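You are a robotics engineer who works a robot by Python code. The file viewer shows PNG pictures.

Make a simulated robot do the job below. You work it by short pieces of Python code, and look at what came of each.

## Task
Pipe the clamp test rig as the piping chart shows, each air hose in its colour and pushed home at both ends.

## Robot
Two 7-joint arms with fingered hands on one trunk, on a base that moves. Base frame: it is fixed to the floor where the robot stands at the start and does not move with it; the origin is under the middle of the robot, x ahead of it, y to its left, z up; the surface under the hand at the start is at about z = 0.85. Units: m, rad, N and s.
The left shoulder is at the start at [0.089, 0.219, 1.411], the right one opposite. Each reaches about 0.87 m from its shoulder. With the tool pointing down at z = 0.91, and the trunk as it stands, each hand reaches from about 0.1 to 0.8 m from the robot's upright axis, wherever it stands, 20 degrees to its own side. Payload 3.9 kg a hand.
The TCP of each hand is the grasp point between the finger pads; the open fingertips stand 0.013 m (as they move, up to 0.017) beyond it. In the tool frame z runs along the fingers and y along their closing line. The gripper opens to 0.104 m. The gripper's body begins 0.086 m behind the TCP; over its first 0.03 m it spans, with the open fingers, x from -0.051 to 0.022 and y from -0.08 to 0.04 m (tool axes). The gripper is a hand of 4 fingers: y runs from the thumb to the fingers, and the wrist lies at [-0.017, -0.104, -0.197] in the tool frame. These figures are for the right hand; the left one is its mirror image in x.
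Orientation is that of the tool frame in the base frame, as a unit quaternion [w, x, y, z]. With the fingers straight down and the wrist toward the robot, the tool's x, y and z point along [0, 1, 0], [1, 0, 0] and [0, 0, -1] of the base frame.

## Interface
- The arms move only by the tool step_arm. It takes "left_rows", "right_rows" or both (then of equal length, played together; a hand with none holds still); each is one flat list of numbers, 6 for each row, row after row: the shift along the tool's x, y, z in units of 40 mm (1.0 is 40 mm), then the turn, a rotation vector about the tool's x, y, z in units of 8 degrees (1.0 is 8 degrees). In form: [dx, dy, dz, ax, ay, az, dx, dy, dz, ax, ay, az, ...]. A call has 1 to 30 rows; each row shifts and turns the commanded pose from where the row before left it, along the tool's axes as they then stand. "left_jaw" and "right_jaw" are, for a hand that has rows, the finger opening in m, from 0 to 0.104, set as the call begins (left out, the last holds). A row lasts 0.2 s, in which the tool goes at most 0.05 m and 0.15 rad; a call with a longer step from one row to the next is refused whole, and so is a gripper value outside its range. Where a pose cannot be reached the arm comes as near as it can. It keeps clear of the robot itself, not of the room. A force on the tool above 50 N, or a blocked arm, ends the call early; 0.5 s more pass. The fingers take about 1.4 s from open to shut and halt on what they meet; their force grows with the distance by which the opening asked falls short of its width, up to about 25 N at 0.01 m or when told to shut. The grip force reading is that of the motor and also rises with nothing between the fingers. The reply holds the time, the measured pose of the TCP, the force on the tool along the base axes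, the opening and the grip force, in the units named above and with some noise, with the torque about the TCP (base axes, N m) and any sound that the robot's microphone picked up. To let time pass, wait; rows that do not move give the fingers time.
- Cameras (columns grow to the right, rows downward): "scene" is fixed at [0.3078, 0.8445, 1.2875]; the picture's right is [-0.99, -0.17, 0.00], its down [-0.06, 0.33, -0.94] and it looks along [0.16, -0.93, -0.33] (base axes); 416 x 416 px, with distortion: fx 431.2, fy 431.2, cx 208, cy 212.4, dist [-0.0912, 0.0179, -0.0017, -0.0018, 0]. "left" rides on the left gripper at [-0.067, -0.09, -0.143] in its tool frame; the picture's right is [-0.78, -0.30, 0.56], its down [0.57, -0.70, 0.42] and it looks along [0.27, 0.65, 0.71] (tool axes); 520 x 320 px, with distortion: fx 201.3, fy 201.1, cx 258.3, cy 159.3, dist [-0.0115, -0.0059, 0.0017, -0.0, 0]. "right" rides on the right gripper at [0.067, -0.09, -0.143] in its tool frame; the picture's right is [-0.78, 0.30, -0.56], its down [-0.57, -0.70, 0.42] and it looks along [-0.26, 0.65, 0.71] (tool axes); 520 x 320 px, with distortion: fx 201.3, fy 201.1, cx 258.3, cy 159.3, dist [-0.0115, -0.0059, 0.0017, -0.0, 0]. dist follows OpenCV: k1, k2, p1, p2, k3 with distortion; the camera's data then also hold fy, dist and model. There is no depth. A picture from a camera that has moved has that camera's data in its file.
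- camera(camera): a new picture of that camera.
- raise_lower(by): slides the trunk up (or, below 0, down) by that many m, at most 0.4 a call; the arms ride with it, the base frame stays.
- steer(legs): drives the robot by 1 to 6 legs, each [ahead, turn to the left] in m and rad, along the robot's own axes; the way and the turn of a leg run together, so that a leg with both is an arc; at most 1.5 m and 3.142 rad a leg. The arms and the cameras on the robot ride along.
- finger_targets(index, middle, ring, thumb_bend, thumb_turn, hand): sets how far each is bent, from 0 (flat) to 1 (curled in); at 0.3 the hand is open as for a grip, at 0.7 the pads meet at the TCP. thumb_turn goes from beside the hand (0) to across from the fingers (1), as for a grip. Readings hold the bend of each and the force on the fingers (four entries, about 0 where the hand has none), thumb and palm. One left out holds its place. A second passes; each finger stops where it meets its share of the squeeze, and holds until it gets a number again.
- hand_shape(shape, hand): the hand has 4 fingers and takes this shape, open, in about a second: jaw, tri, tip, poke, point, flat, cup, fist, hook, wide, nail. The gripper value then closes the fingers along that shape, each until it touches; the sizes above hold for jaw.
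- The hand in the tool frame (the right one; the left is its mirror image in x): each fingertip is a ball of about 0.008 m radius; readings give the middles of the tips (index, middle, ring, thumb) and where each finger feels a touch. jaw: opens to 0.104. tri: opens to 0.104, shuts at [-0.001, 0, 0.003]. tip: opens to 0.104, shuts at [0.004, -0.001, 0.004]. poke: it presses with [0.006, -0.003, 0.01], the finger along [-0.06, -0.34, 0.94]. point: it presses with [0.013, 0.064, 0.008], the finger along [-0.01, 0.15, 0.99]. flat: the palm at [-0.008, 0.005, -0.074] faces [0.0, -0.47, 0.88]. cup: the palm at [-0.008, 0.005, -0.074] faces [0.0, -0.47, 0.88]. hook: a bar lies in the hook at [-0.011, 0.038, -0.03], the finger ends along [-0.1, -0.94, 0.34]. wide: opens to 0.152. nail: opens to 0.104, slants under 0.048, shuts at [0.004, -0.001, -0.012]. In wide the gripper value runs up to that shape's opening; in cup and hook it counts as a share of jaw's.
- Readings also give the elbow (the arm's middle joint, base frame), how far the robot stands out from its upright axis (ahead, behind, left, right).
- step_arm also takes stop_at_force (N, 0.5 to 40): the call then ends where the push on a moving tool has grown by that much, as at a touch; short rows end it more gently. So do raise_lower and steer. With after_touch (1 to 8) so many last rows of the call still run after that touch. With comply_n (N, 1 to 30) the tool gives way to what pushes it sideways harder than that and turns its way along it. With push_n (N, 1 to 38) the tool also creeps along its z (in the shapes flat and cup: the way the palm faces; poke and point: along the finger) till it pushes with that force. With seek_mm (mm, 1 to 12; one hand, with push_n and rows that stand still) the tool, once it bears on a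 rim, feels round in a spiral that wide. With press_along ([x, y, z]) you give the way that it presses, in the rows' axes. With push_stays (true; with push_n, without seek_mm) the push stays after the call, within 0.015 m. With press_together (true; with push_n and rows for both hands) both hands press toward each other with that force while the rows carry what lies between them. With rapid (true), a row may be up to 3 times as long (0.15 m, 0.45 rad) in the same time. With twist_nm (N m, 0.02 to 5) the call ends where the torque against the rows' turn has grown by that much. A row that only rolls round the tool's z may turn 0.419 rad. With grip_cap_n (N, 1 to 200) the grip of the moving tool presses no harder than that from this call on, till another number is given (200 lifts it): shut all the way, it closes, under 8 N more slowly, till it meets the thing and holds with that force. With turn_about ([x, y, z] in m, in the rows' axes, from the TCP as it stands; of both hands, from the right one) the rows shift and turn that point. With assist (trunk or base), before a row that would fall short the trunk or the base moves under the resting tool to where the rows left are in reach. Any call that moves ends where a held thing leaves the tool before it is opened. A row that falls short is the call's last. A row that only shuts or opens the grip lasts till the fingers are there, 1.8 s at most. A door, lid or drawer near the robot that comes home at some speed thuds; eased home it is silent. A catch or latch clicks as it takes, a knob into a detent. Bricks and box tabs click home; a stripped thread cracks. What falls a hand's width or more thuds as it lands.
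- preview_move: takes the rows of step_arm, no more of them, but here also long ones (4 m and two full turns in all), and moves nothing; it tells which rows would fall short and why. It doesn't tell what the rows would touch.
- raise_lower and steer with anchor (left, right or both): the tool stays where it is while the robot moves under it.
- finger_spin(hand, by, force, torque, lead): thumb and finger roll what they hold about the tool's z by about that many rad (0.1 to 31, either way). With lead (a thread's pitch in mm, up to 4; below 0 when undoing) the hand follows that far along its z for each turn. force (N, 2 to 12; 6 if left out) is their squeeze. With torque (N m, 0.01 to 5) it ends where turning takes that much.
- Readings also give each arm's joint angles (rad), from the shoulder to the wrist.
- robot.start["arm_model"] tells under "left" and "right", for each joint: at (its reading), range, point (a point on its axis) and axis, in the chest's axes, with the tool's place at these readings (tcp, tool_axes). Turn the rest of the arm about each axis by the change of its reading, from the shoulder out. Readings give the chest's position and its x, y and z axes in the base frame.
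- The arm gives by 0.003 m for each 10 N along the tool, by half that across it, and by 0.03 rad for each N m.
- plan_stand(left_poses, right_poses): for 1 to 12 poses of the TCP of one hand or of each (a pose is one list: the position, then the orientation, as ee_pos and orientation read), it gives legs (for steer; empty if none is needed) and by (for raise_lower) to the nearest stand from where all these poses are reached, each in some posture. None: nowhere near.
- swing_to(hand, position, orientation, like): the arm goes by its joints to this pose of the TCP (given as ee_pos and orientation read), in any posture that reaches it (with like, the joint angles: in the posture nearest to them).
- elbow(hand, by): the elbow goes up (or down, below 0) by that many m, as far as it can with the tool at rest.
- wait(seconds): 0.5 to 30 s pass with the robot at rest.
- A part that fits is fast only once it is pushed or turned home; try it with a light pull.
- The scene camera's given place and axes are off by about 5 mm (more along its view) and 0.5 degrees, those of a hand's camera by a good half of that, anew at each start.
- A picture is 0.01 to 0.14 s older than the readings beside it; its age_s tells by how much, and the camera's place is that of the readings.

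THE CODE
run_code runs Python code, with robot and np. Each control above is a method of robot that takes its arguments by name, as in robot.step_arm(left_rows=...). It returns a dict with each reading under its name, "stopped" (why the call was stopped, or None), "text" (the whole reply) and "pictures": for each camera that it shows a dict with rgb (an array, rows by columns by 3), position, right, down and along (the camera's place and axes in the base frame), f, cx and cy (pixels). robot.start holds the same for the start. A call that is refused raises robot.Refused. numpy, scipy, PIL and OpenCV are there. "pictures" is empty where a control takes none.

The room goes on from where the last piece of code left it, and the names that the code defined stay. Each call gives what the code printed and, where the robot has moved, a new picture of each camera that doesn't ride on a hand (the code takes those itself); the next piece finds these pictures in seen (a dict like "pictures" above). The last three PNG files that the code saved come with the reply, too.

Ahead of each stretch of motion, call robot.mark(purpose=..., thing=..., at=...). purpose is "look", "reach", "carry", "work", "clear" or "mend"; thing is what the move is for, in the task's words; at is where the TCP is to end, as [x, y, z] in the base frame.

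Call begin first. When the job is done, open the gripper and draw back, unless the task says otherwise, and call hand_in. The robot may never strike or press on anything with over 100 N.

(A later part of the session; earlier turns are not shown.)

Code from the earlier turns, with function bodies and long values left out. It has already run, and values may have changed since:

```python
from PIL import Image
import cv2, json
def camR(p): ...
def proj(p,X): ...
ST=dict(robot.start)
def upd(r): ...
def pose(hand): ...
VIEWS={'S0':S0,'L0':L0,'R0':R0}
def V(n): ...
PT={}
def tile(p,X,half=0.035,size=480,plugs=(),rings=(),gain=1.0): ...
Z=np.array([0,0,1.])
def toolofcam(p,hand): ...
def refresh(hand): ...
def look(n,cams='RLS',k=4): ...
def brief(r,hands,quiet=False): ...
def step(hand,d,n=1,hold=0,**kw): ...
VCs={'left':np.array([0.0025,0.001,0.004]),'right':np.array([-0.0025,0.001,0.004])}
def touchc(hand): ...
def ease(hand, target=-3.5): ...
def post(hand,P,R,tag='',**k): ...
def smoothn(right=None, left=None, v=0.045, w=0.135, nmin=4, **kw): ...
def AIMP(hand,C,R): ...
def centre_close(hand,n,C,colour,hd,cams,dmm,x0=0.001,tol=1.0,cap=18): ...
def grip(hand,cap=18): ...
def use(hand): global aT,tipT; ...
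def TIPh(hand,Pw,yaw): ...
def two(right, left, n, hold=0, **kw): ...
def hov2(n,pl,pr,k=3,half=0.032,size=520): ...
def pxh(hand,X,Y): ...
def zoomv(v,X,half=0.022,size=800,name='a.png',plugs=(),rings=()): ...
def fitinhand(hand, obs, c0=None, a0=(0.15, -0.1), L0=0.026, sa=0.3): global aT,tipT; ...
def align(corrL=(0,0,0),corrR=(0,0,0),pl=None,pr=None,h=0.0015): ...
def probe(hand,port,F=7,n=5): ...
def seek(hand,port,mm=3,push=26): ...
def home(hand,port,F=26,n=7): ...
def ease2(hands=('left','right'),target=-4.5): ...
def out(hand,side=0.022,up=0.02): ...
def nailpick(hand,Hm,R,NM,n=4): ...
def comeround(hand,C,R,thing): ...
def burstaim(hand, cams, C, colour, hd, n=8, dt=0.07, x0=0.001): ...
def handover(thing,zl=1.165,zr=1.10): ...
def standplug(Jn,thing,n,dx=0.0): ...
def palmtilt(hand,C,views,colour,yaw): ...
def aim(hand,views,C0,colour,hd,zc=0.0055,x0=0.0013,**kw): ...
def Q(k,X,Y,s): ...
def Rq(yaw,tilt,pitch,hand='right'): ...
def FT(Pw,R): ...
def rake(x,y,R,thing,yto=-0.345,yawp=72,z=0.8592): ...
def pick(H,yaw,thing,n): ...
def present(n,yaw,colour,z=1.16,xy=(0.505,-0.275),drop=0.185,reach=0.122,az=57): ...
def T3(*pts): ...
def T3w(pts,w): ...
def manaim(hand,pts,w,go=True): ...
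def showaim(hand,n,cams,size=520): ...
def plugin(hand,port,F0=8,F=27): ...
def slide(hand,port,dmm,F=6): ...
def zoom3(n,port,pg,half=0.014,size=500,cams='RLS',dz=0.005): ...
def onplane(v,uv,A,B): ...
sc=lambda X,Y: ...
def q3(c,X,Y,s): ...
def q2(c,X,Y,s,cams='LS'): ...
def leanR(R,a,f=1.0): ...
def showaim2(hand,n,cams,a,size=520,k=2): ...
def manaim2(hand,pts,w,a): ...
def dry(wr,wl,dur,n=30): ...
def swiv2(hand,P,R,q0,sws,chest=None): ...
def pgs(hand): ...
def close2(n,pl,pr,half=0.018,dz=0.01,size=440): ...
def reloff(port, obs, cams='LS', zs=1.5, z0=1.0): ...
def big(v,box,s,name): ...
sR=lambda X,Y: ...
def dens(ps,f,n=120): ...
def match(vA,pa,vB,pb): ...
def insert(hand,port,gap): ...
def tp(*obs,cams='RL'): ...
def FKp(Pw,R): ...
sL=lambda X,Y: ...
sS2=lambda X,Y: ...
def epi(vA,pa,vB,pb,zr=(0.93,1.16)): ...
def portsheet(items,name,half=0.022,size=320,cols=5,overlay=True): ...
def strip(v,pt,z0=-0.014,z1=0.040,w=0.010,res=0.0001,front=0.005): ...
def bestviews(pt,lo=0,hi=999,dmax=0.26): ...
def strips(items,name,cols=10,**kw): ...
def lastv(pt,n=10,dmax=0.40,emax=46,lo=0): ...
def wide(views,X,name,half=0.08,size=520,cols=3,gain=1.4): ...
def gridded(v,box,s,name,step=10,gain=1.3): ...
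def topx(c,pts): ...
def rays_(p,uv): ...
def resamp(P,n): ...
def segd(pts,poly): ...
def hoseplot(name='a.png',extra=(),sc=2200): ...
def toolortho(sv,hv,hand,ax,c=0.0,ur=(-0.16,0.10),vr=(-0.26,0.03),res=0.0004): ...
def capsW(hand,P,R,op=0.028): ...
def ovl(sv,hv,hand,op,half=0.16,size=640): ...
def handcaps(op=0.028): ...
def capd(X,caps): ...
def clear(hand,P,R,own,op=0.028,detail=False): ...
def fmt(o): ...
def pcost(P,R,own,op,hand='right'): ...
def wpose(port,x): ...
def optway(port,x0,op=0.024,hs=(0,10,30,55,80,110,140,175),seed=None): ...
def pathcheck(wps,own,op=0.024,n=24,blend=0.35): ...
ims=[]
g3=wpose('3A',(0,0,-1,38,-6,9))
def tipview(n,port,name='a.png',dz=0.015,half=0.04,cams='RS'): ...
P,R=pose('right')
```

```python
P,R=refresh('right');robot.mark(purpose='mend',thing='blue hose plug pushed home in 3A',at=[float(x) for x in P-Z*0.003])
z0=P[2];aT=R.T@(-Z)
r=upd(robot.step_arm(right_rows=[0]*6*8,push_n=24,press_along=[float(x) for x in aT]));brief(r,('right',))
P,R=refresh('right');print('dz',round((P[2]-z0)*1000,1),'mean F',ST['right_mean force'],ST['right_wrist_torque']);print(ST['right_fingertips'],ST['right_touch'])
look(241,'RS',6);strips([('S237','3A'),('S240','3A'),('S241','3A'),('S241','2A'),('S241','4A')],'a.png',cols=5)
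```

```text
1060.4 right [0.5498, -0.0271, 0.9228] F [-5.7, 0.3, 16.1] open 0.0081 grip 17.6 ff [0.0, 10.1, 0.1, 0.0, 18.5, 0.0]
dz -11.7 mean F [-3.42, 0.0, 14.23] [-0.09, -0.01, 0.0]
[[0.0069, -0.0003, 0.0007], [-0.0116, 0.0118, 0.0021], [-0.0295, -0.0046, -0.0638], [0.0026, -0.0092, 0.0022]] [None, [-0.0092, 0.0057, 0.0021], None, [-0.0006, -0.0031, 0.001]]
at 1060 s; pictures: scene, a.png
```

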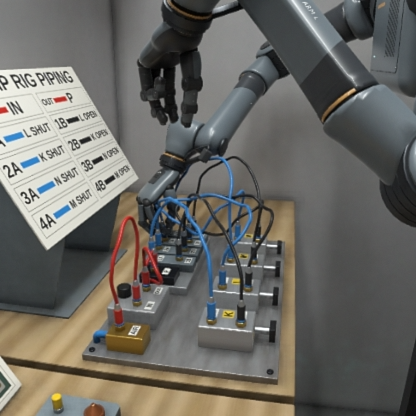

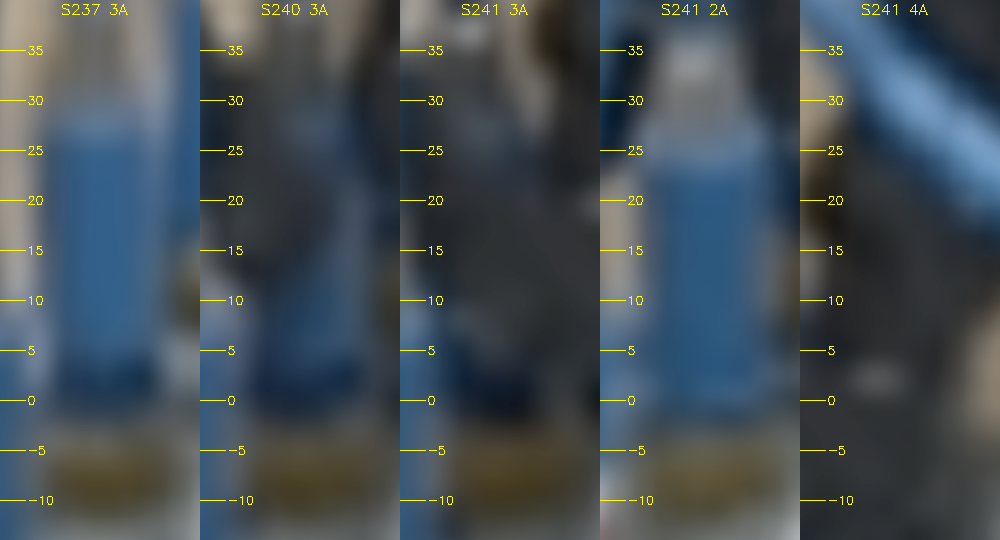

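```python
look(242,'RLS',8);tipview(242,'3A',dz=0.0125);big('R242',(160,100,340,280),7,'b.png')
wide(['S240','S242','L242'],PT['3A']+Z*0.02,'c.png',half=0.04,size=600,gain=1.8)
P,R=pose('right');print([( (P+R@np.array(t)-PT['3A'])*1000).round(1) for t in ST['right_fingertips']]);print([((P+R@np.array(t)-PT['3A'])*1000).round(1) for t in ST['right_touch'] if t is not None])
print(fmt(clear('right',P,R,'3A',0.012)))
```

```text
[array([-6.4,  7.6, 11.6]), array([14. ,  0.7,  6.5]), array([ 24.1, -22.8,  71.9]), array([-10.9,  -1.3,  11. ])]
[array([ 7.8, -1.2,  7.7]), array([-4. ,  0. , 10.9])]
plug 9(2A) own 1 chart 21 low 0.907 knob 196 4A-MS:-7@113 3A-NS:-1@64 3B-NO:-0@48
at 1060 s; pictures: a.png, b.png, c.png
```

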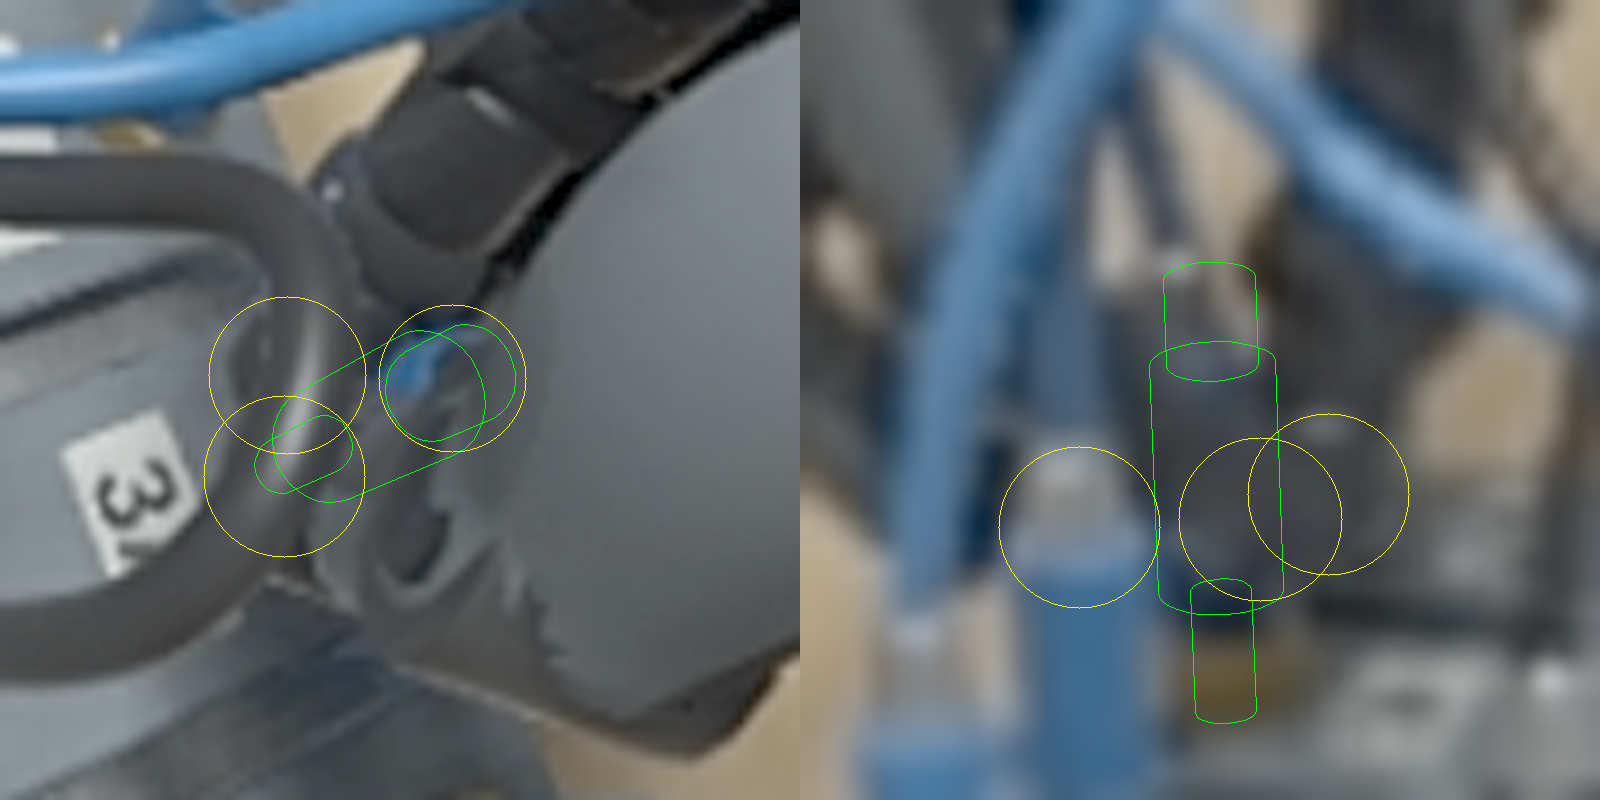

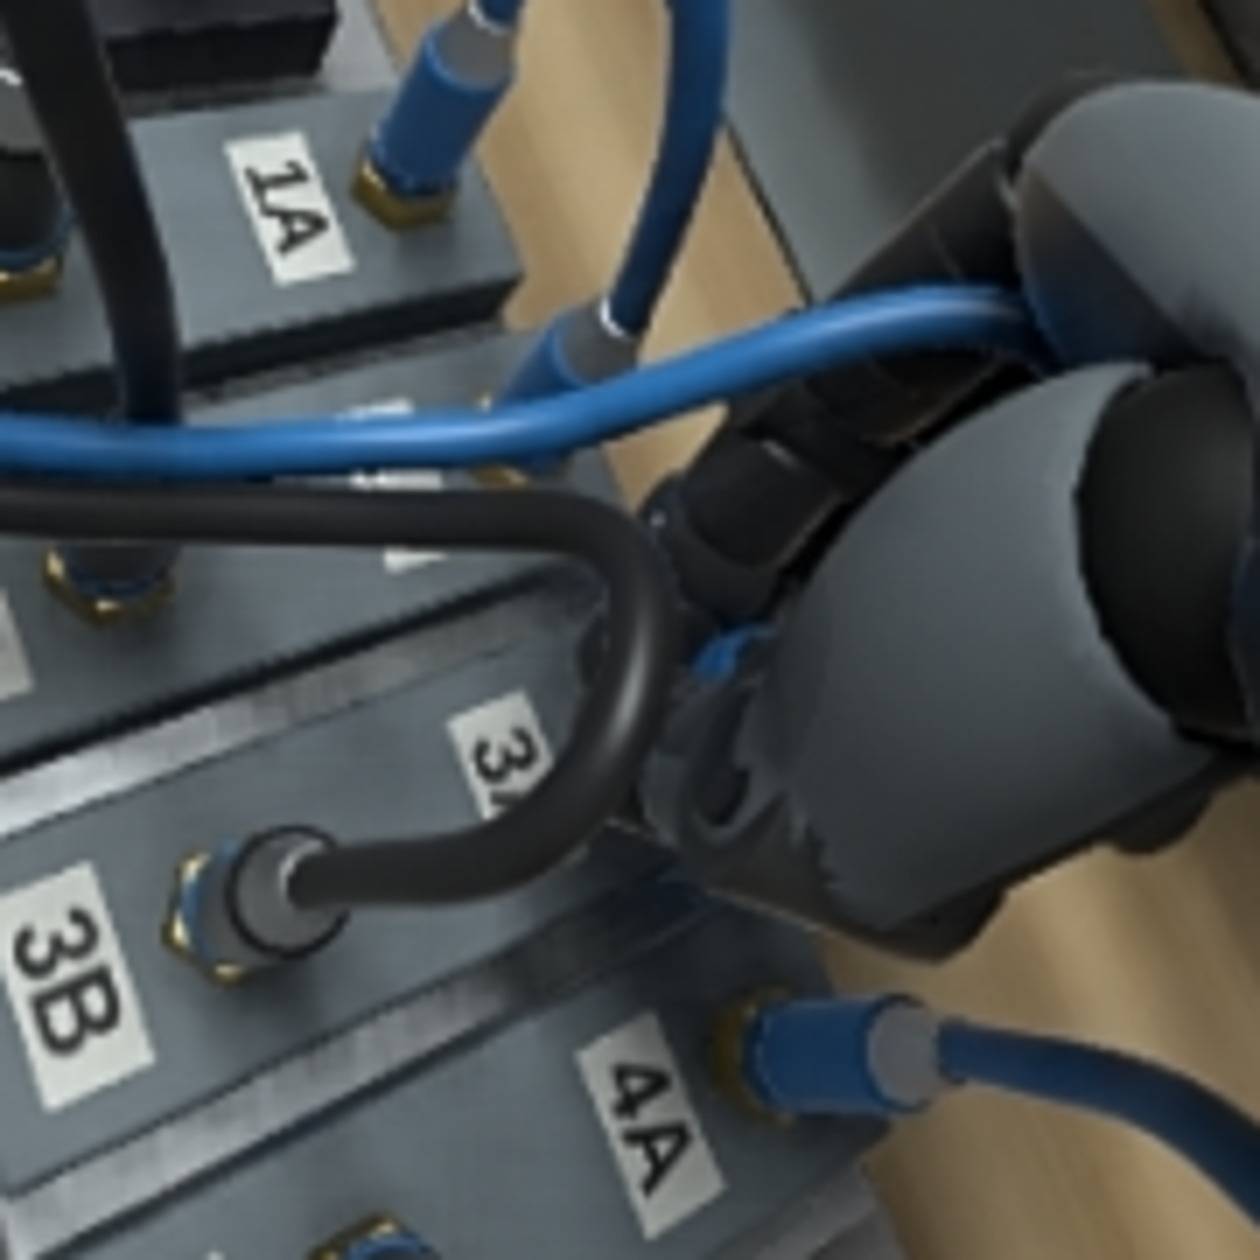

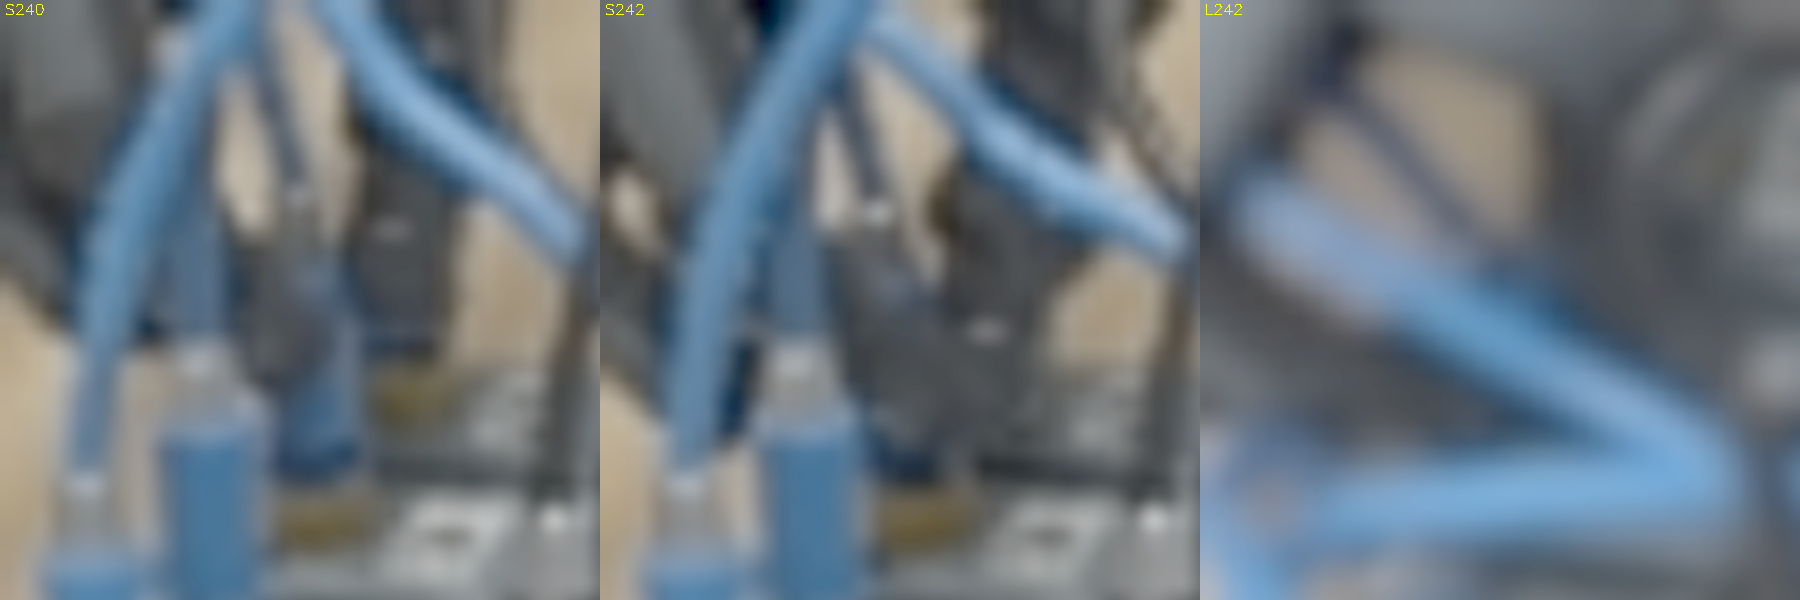

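```python
r=step('right',[-0.0018,0,0.0040],n=1,hold=2);print('mean F',ST['right_mean force'])
F=(ST['right_mean force'][2]+ST['right_force'][2])/2
look(243,'RS',4)
d=float(np.clip((F+3.0)/2.6,0,4.5));print('next',d)
if 'pop' not in r['text'] and d>0.5:
    r=step('right',[0,0,d/1000],n=1,hold=2);print('mean F',ST['right_mean force'])
print(ST['right_fingertips'],ST['right_touch'])
look(244,'RS',6);wide(['S237','S242','S243','S244'],PT['3A']+Z*0.02,'a.png',half=0.035,size=480,gain=1.8,cols=4)
strips([('S237','3A'),('S242','3A'),('S243','3A'),('S244','3A'),('S244','2A'),('S62','3A')],'b.png',cols=6,z1=0.044)
```

```text
1061.0 right [0.5482, -0.0277, 0.9229] F [-0.8, 2.2, 8.2] open 0.0075 grip 18.1 ff [0.1, 12.5, 0.1, 0.0, 16.5, 0.0]
mean F [-1.6, 1.14, 9.4]
next 4.5
  1061.7 right [0.5494, -0.0273, 0.9234] F [-1.1, 2.6, 3.8] open 0.0063 grip 18.0 ff [0.0, 13.3, 0.0, 0.0, 16.1, 0.1]
mean F [-0.8, 2.6, 4.2]
[[0.0082, 0.0009, 0.0003], [-0.0111, 0.0119, 0.0019], [-0.0296, -0.0039, -0.0651], [0.0017, -0.0078, 0.0023]] [None, [-0.0088, 0.0085, 0.0039], None, [-0.0011, -0.0035, 0.0008]]
at 1062 s; pictures: scene, a.png, b.png
```

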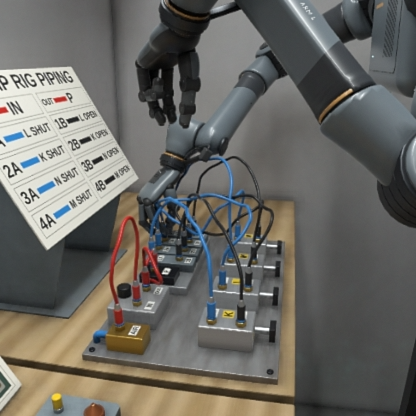

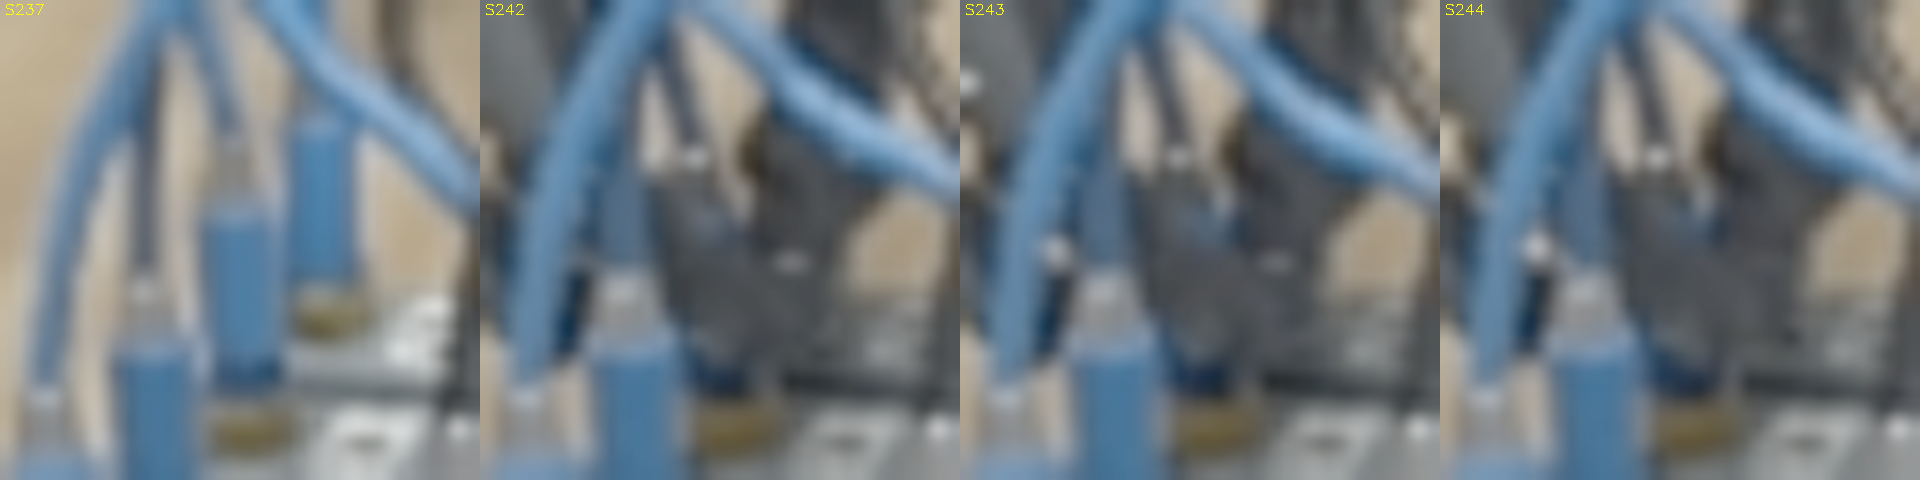

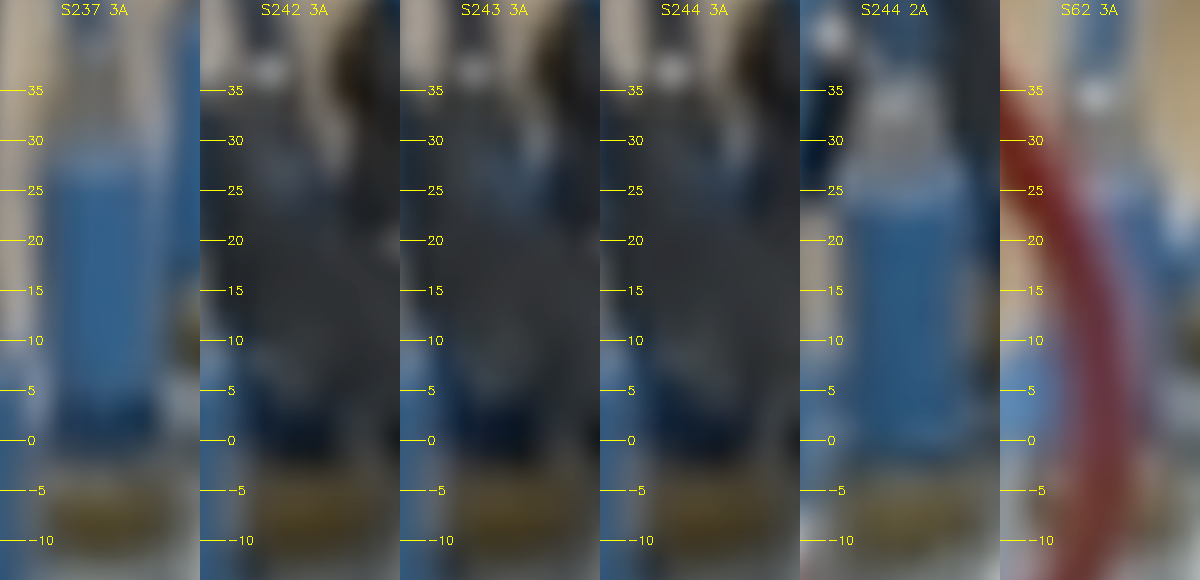

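```python
z0=refresh('right')[0][2]
r=step('right',[0,-0.0008,0.0045],n=1,hold=2);print('mean F',ST['right_mean force'],'dz',round((pose('right')[0][2]-z0)*1000,1))
F=(ST['right_mean force'][2]+ST['right_force'][2])/2
if F>-2 and 'pop' not in r['text'] and pose('right')[0][2]-z0<0.003:
    r=step('right',[0,0,float(np.clip((F+3.5)/1.8,1,3))/1000],n=1,hold=2);print('mean F',ST['right_mean force'],'dz',round((pose('right')[0][2]-z0)*1000,1))
print(ST['right_fingertips'],ST['right_touch'])
look(245,'RS',6);strips([('S237','3A'),('S242','3A'),('S244','3A'),('S245','3A'),('S245','2A'),('S62','3A')],'b.png',cols=6,z1=0.044)
```

```text
1062.5 right [0.5482, -0.0279, 0.9251] F [-1.0, 4.7, 0.7] open 0.0044 grip 17.9 ff [0.1, 14.0, 0.0, 0.1, 15.1, 0.1]
mean F [-1.37, 4.38, 0.0] dz 1.9
  1063.2 right [0.5477, -0.0292, 0.926] F [-0.2, 5.5, -0.2] open 0.0042 grip 18.2 ff [0.0, 16.2, 0.1, 0.0, 16.1, 0.0]
mean F [-0.5, 5.02, -0.06] dz 1.4
[[0.0066, 0.0005, 0.0023], [-0.0107, 0.0131, 0.004], [-0.0296, -0.0039, -0.0651], [0.0025, -0.0075, 0.0022]] [None, [-0.0097, 0.0088, 0.0058], None, [-0.0009, -0.003, 0.0013]]
at 1063 s; pictures: scene, b.png
```

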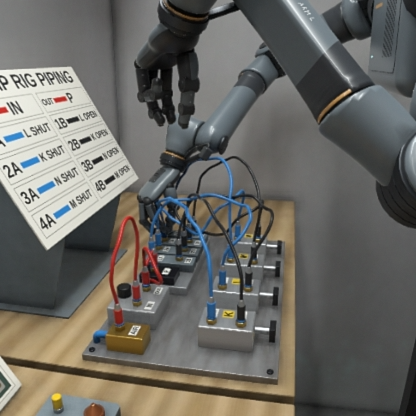

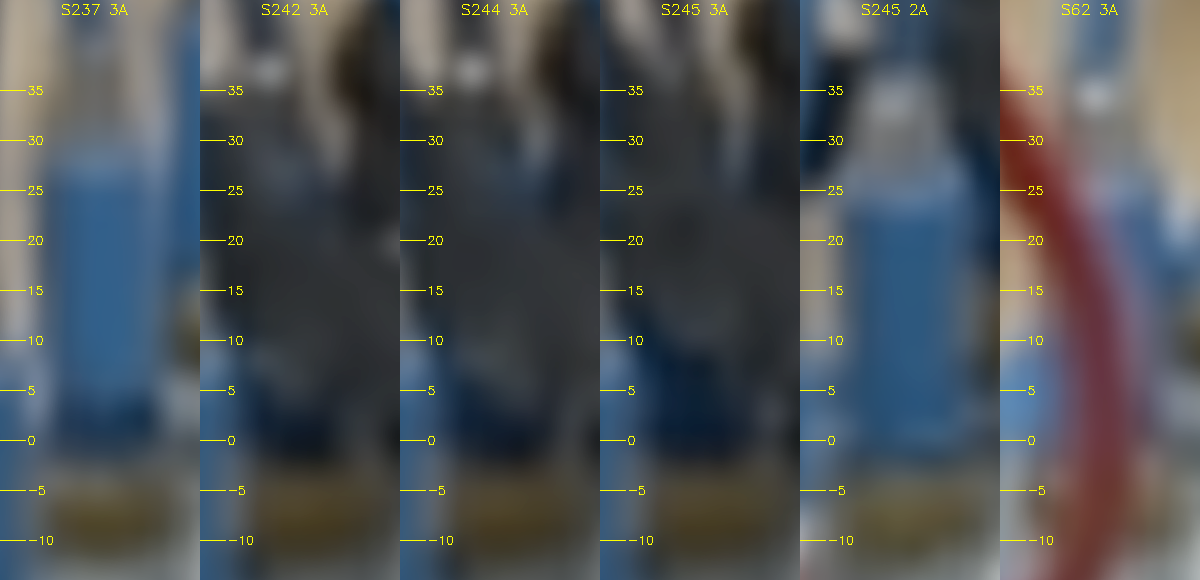

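```python
VT=np.array([-0.001,0.0005,0.0035])
def gp(port,h,yaw,tilt,pitch,off=(0,0)):
    R=Rq(yaw,tilt,pitch);return PT[port]+np.array([off[0]/1000,off[1]/1000,h/1000])-R@VT,R
g3=gp('3A',21,38,-2,5);print(fmt(clear('right',*g3,'3A',0.024)),'|',fmt(clear('right',g3[0]-Z*0.005,g3[1],'3A',0.012)))
robot.mark(purpose='mend',thing='blue hose plug at 3A, gripped anew',at=[float(x) for x in g3[0]])
r=upd(robot.step_arm(right_rows=[0]*6,right_jaw=0.024));brief(r,('right',))
r=smoothn(right=[g3],v=0.008,hold=2,quiet=False)
P,R=pose('right');print('V-port',((P+R@VT-PT['3A'])*1000).round(1),ST['right_fingertips'])
look(246,'RLS',8);tipview(246,'3A',dz=0.0125);strips([('S237','3A'),('S246','3A'),('S246','2A'),('S62','3A'),('R246','3A')],'b.png',cols=5,z1=0.044)
big('R246',(160,100,340,280),6,'c.png')
```

```text
plug 12(2A) own 6 chart 25 low 0.921 knob 199 4A-MS:-11@128 3B-NO:-1@48 | plug 11(2A) own 0 chart 25 low 0.917 knob 200 4A-MS:-14@128 3A-NS:4@64 3B-NO:-2@48
  1065.0 right [0.5478, -0.0295, 0.9262] F [-0.4, 0.6, 0.3] open 0.027 grip 0.0 ff [0.0, 0.1, 0.1, 0.0, 0.1, 0.0]
  rows 4
  1066.4 right [0.5533, -0.0318, 0.9393] F [0.5, -0.9, -0.2] open 0.0267 grip 0.0 ff [0.1, 0.0, 0.0, 0.0, 0.0, 0.1]
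  err right [ 1.8 -1.3  4. ] [-0.1 -0.3 -0.1]
V-port [ 1.8 -1.4 25.1] [[0.0085, 0.0197, 0.0027], [-0.0112, 0.0202, 0.0037], [-0.0296, -0.007, -0.0545], [0.0002, -0.0196, 0.0019]]
at 1066 s; pictures: scene, a.png, b.png, c.png
```

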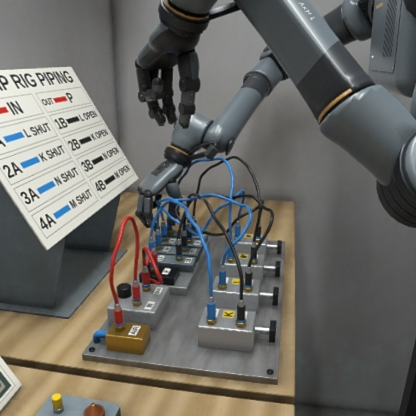

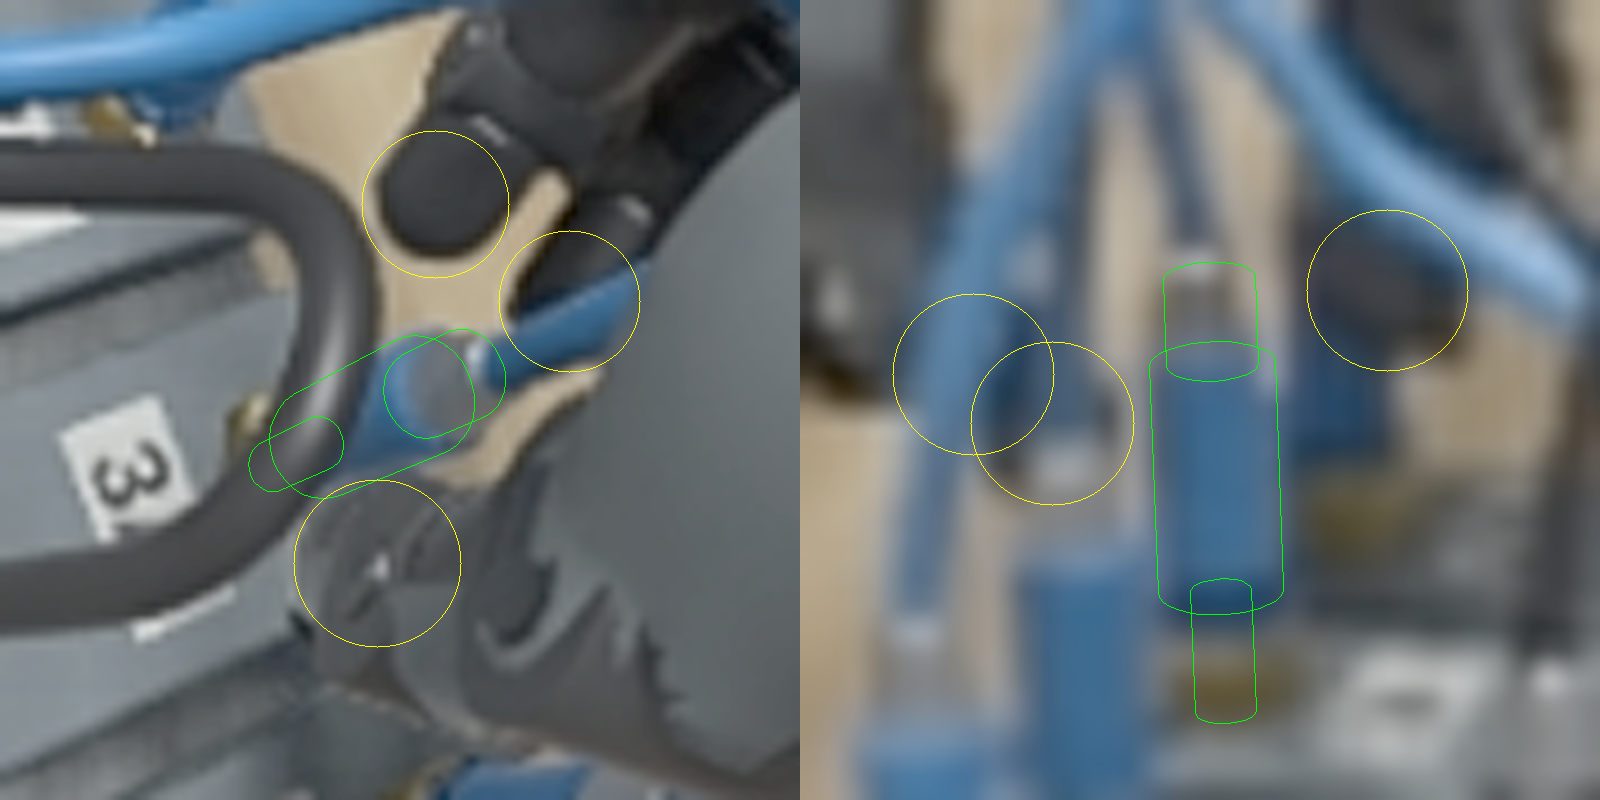

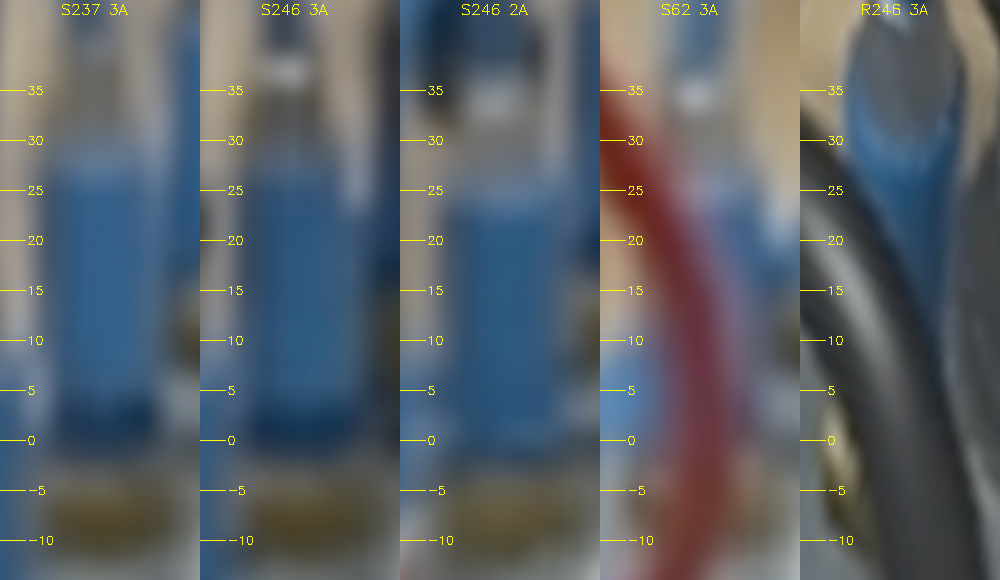

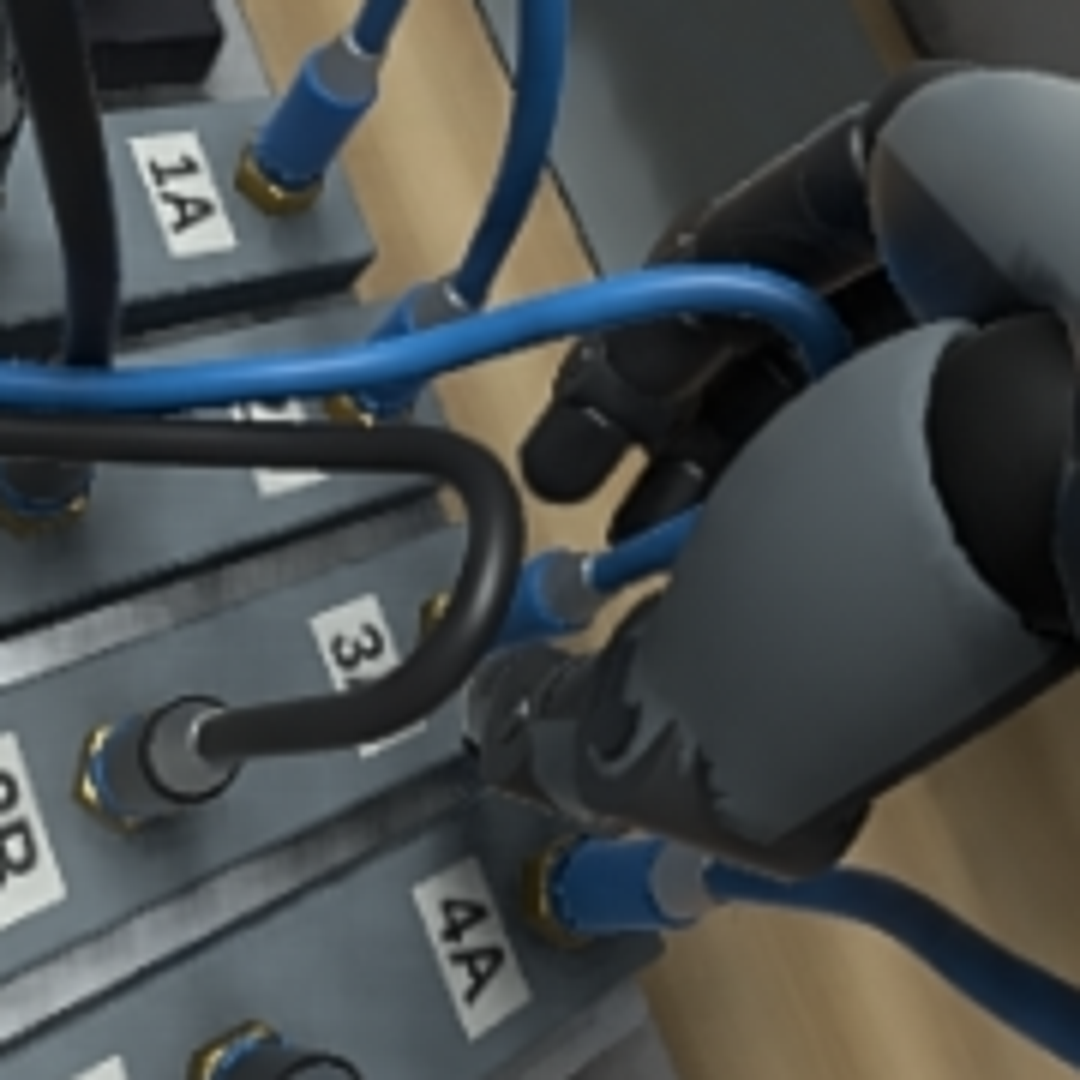

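```python
r=step('right',[-0.0018,0.0011,-0.0045],n=1,hold=2)
P,R=pose('right');e=(P+R@VT-PT['3A']-np.array([0,-0.0004,0]))*1000;print('V-target',e.round(1),'in tool x,y',(R.T@np.r_[e[:2],0]).round(1))
look(247,'RS',4);tipview(247,'3A',dz=0.0142)
```

```text
1067.1 right [0.5526, -0.0315, 0.9327] F [-0.1, -0.5, 1.0] open 0.0267 grip 0.0 ff [0.0, 0.1, 0.1, 0.0, 0.1, 0.0]
V-target [ 1.5 -1.  18.7] in tool x,y [-1.7  0.6 -0.1]
at 1067 s; pictures: scene, a.png
```

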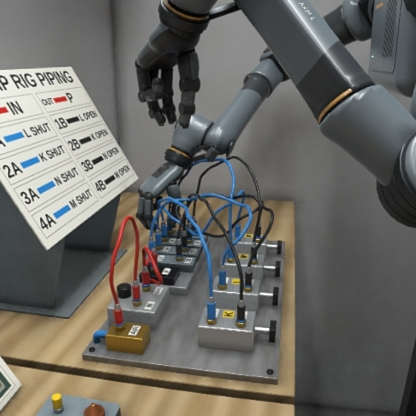

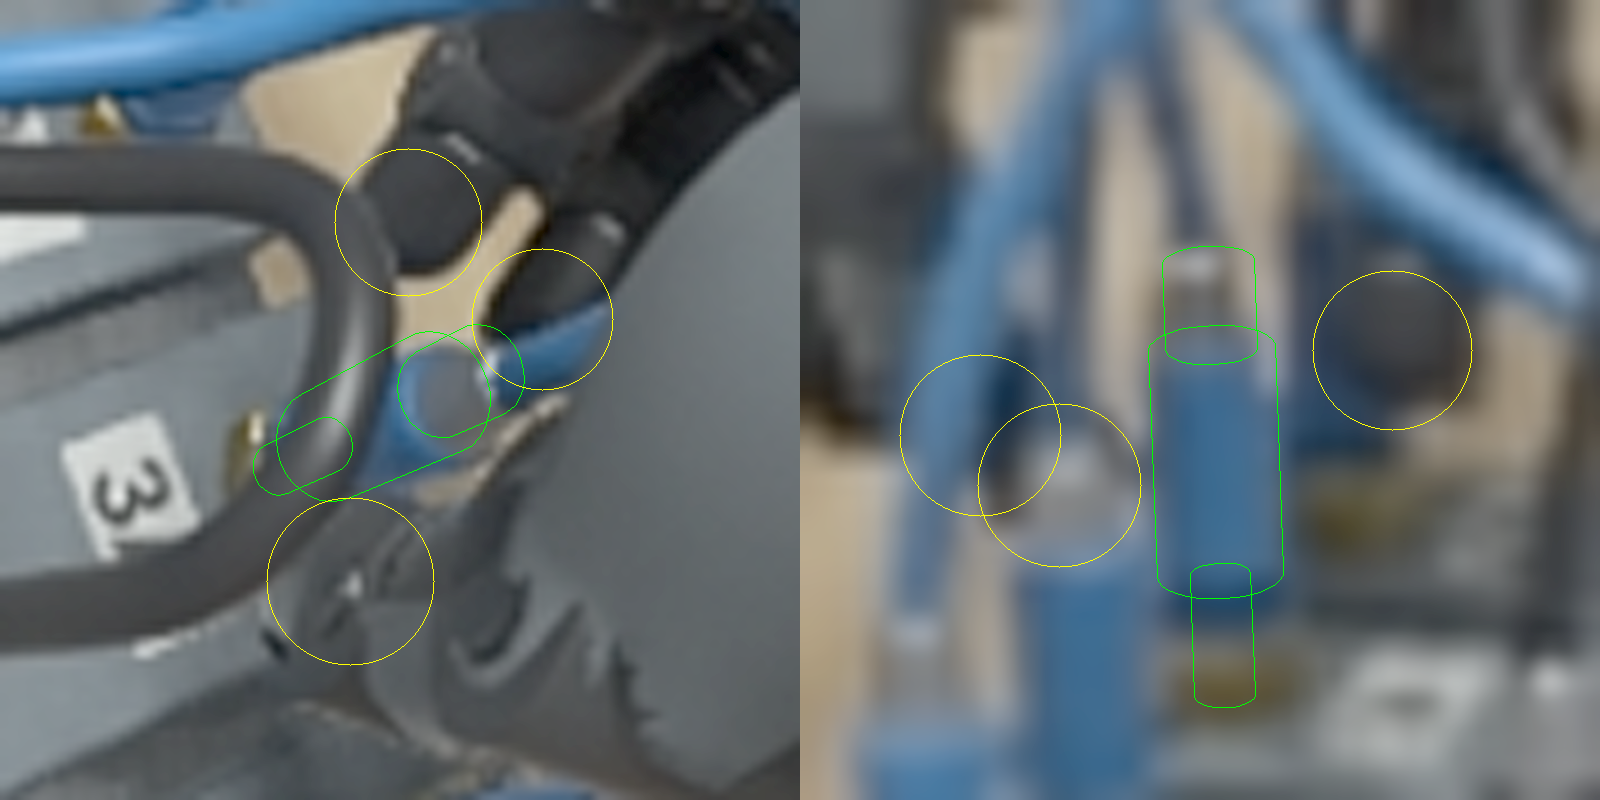

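```python
def intool(v,pt,xy,hz,half=0.04):
    p=V(v);im,g=tile(p,PT[pt]+Z*0.02,half=half,size=800);uv=np.array(xy,float)*im.shape[0]/800/g[2]+g[:2]-0.5
    d=rays_(p,[uv])[0];o=np.array(p['position']);X=o+d*((PT[pt][2]+hz-o[2])/d[2]);P,R=toolofcam(VIEWS[v],'right')
    X2=X.copy();X2[2]=(P+R@VT)[2];return ((R.T@(X2-P))*1000).round(1),((X-PT[pt])*1000).round(1)
print('239',intool('R239','3A',(440,378),0.0275),intool('R239','3A',(482,352),0.0385))
print('240',intool('R240','3A',(468,366),0.0385))
print('246',intool('R246','3A',(440,381),0.0267),intool('R246','3A',(487,362),0.0377))
print('247',intool('R247','3A',(443,394),0.0267),intool('R247','3A',(497,372),0.0377))
big('R247',(235,175,285,215),24,'a.png')
```

```text
239 (array([-3.5,  2.7,  2.9]), array([ 0.3,  0.7, 27.5])) (array([-2.8,  2.4,  3. ]), array([-0.4,  1.2, 38.5]))
240 (array([-1.1,  1.8,  3.3]), array([-1.2,  0.8, 38.5]))
246 (array([0.9, 1.1, 3.5]), array([ 1.2,  0.5, 26.7])) (array([ 1.4, -0. ,  3.6]), array([-0.1,  0.2, 37.7]))
247 (array([0.6, 0.1, 3.6]), array([ 0.2, -0.4, 26.7])) (array([ 0.8, -0.6,  3.7]), array([-0.5, -0.7, 37.7]))
at 1067 s; pictures: a.png
```

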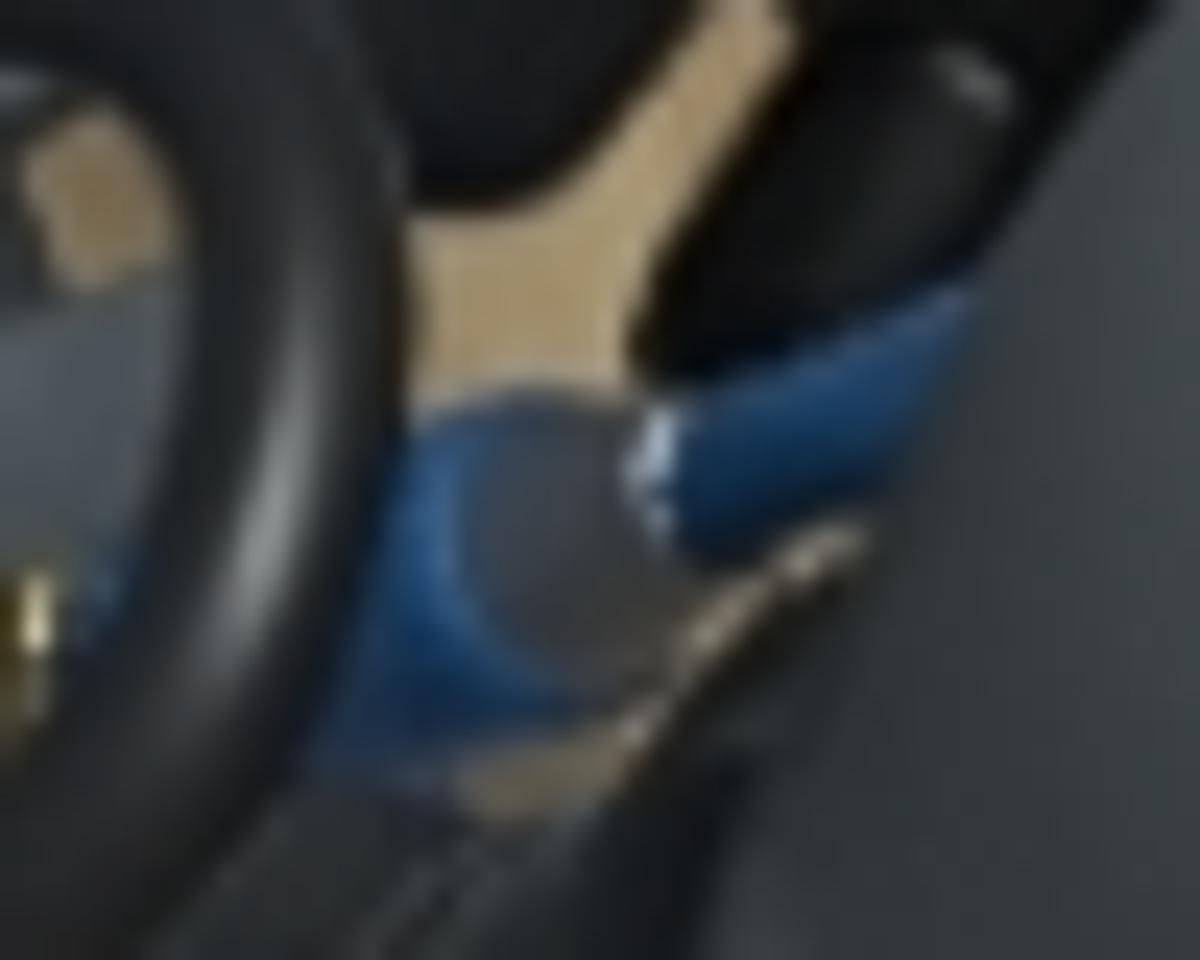

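```python
r=upd(robot.step_arm(right_rows=[0]*6*3,right_jaw=0.0,grip_cap_n=20));brief(r,('right',))
print(ST['right_mean force'],ST['right_wrist_torque'],ST['right_fingertips'],ST['right_touch'],(touchc('right')*1000).round(1))
look(248,'RS',3);tipview(248,'3A',dz=0.0142)
```

```text
1069.0 right [0.5523, -0.0316, 0.9337] F [0.3, -1.0, 1.3] open 0.0055 grip 14.3 ff [6.2, 7.1, 0.0, 0.1, 11.5, 0.0]
[0.24, -0.1, 0.32] [-0.01, -0.02, 0.0] [[0.0078, 0.0094, 0.0044], [-0.0108, 0.0078, 0.0041], [-0.031, -0.0071, -0.0583], [-0.0002, -0.0109, 0.0018]] [[0.0044, 0.0067, 0.0041], [-0.0058, 0.0047, 0.0062], None, [-0.0003, -0.0046, 0.0024]] [-0.   1.9  4.2]
at 1069 s; pictures: scene, a.png
```

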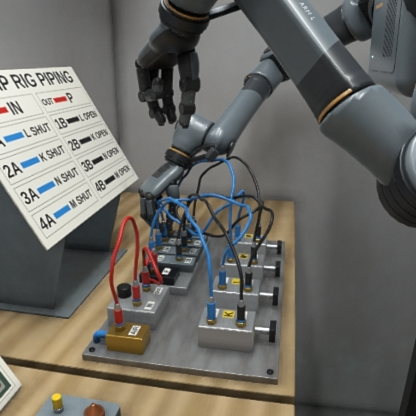

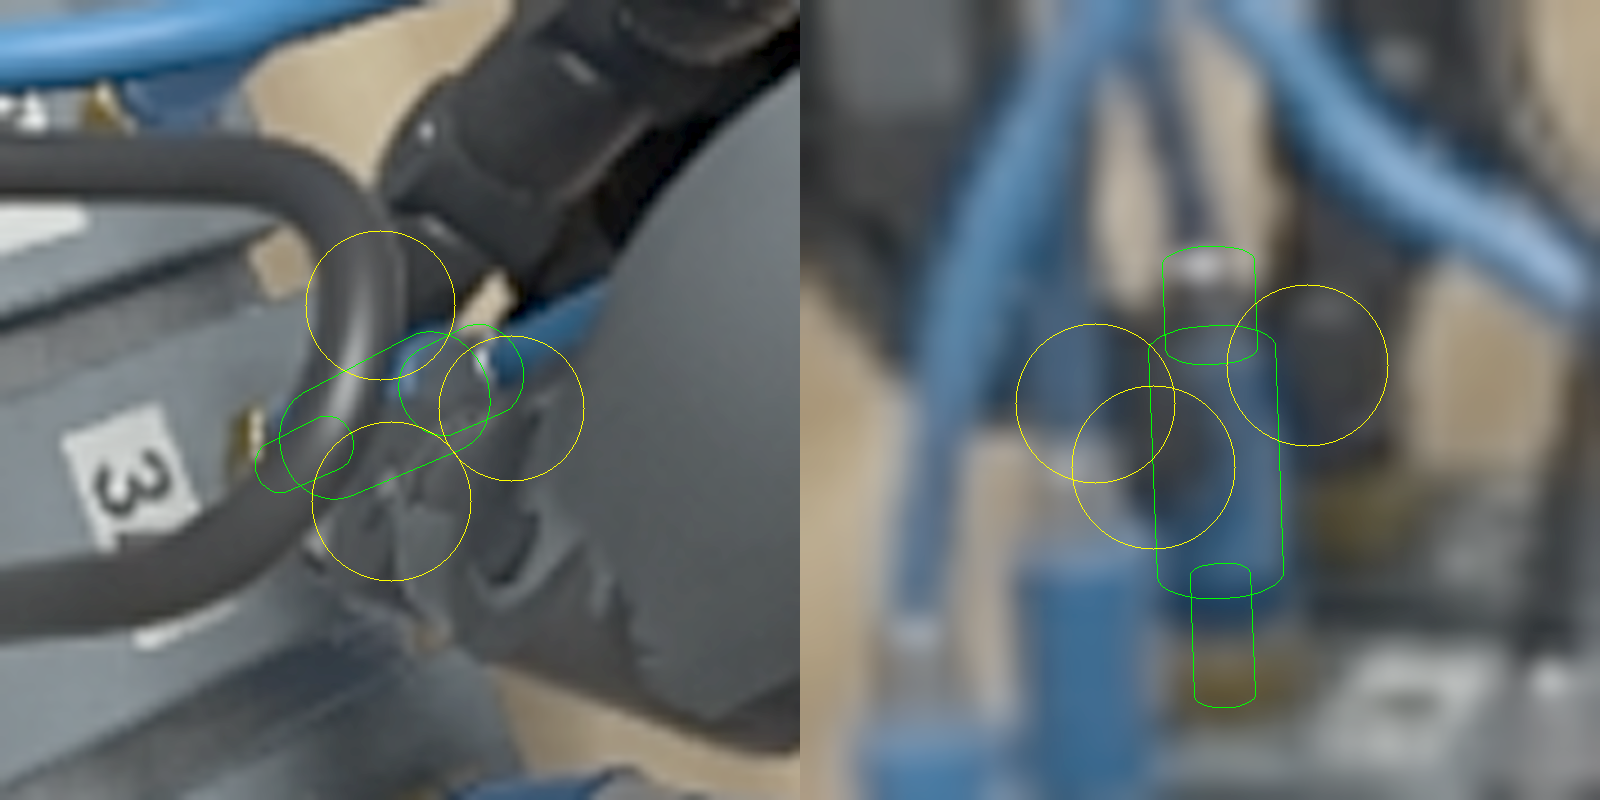

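```python
P,R=refresh('right');robot.mark(purpose='mend',thing='blue hose plug pushed home in 3A',at=[float(x) for x in P-Z*0.002])
z0=P[2];aT=R.T@(-Z)
r=upd(robot.step_arm(right_rows=[0]*6*7,push_n=26,press_along=[float(x) for x in aT]));brief(r,('right',))
P,R=refresh('right');print('dz',round((P[2]-z0)*1000,1),'mean F',ST['right_mean force'],ST['right_wrist_torque']);print(ST['right_fingertips'],ST['right_touch'])
look(249,'RS',8);strips([('S237','3A'),('S248','3A'),('S249','3A'),('S249','2A'),('S62','3A')],'a.png',cols=5,z1=0.044);tipview(249,'3A',name='b.png',dz=0.0125)
```

```text
1070.7 right [0.5532, -0.0309, 0.9277] F [-2.1, -3.3, 23.2] open 0.0032 grip 20.2 ff [13.6, 14.3, 0.0, 0.0, 23.4, 0.0]
dz -7.8 mean F [-1.54, -2.58, 17.96] [-0.03, 0.02, 0.07]
[[0.0078, 0.0089, 0.0032], [-0.0106, 0.004, 0.0024], [-0.03, -0.0044, -0.0641], [0.0004, -0.0111, 0.0026]] [[0.0038, 0.0053, 0.0032], [-0.0062, 0.0021, 0.0035], None, [0.0003, -0.0066, 0.0023]]
at 1071 s; pictures: scene, a.png, b.png
```

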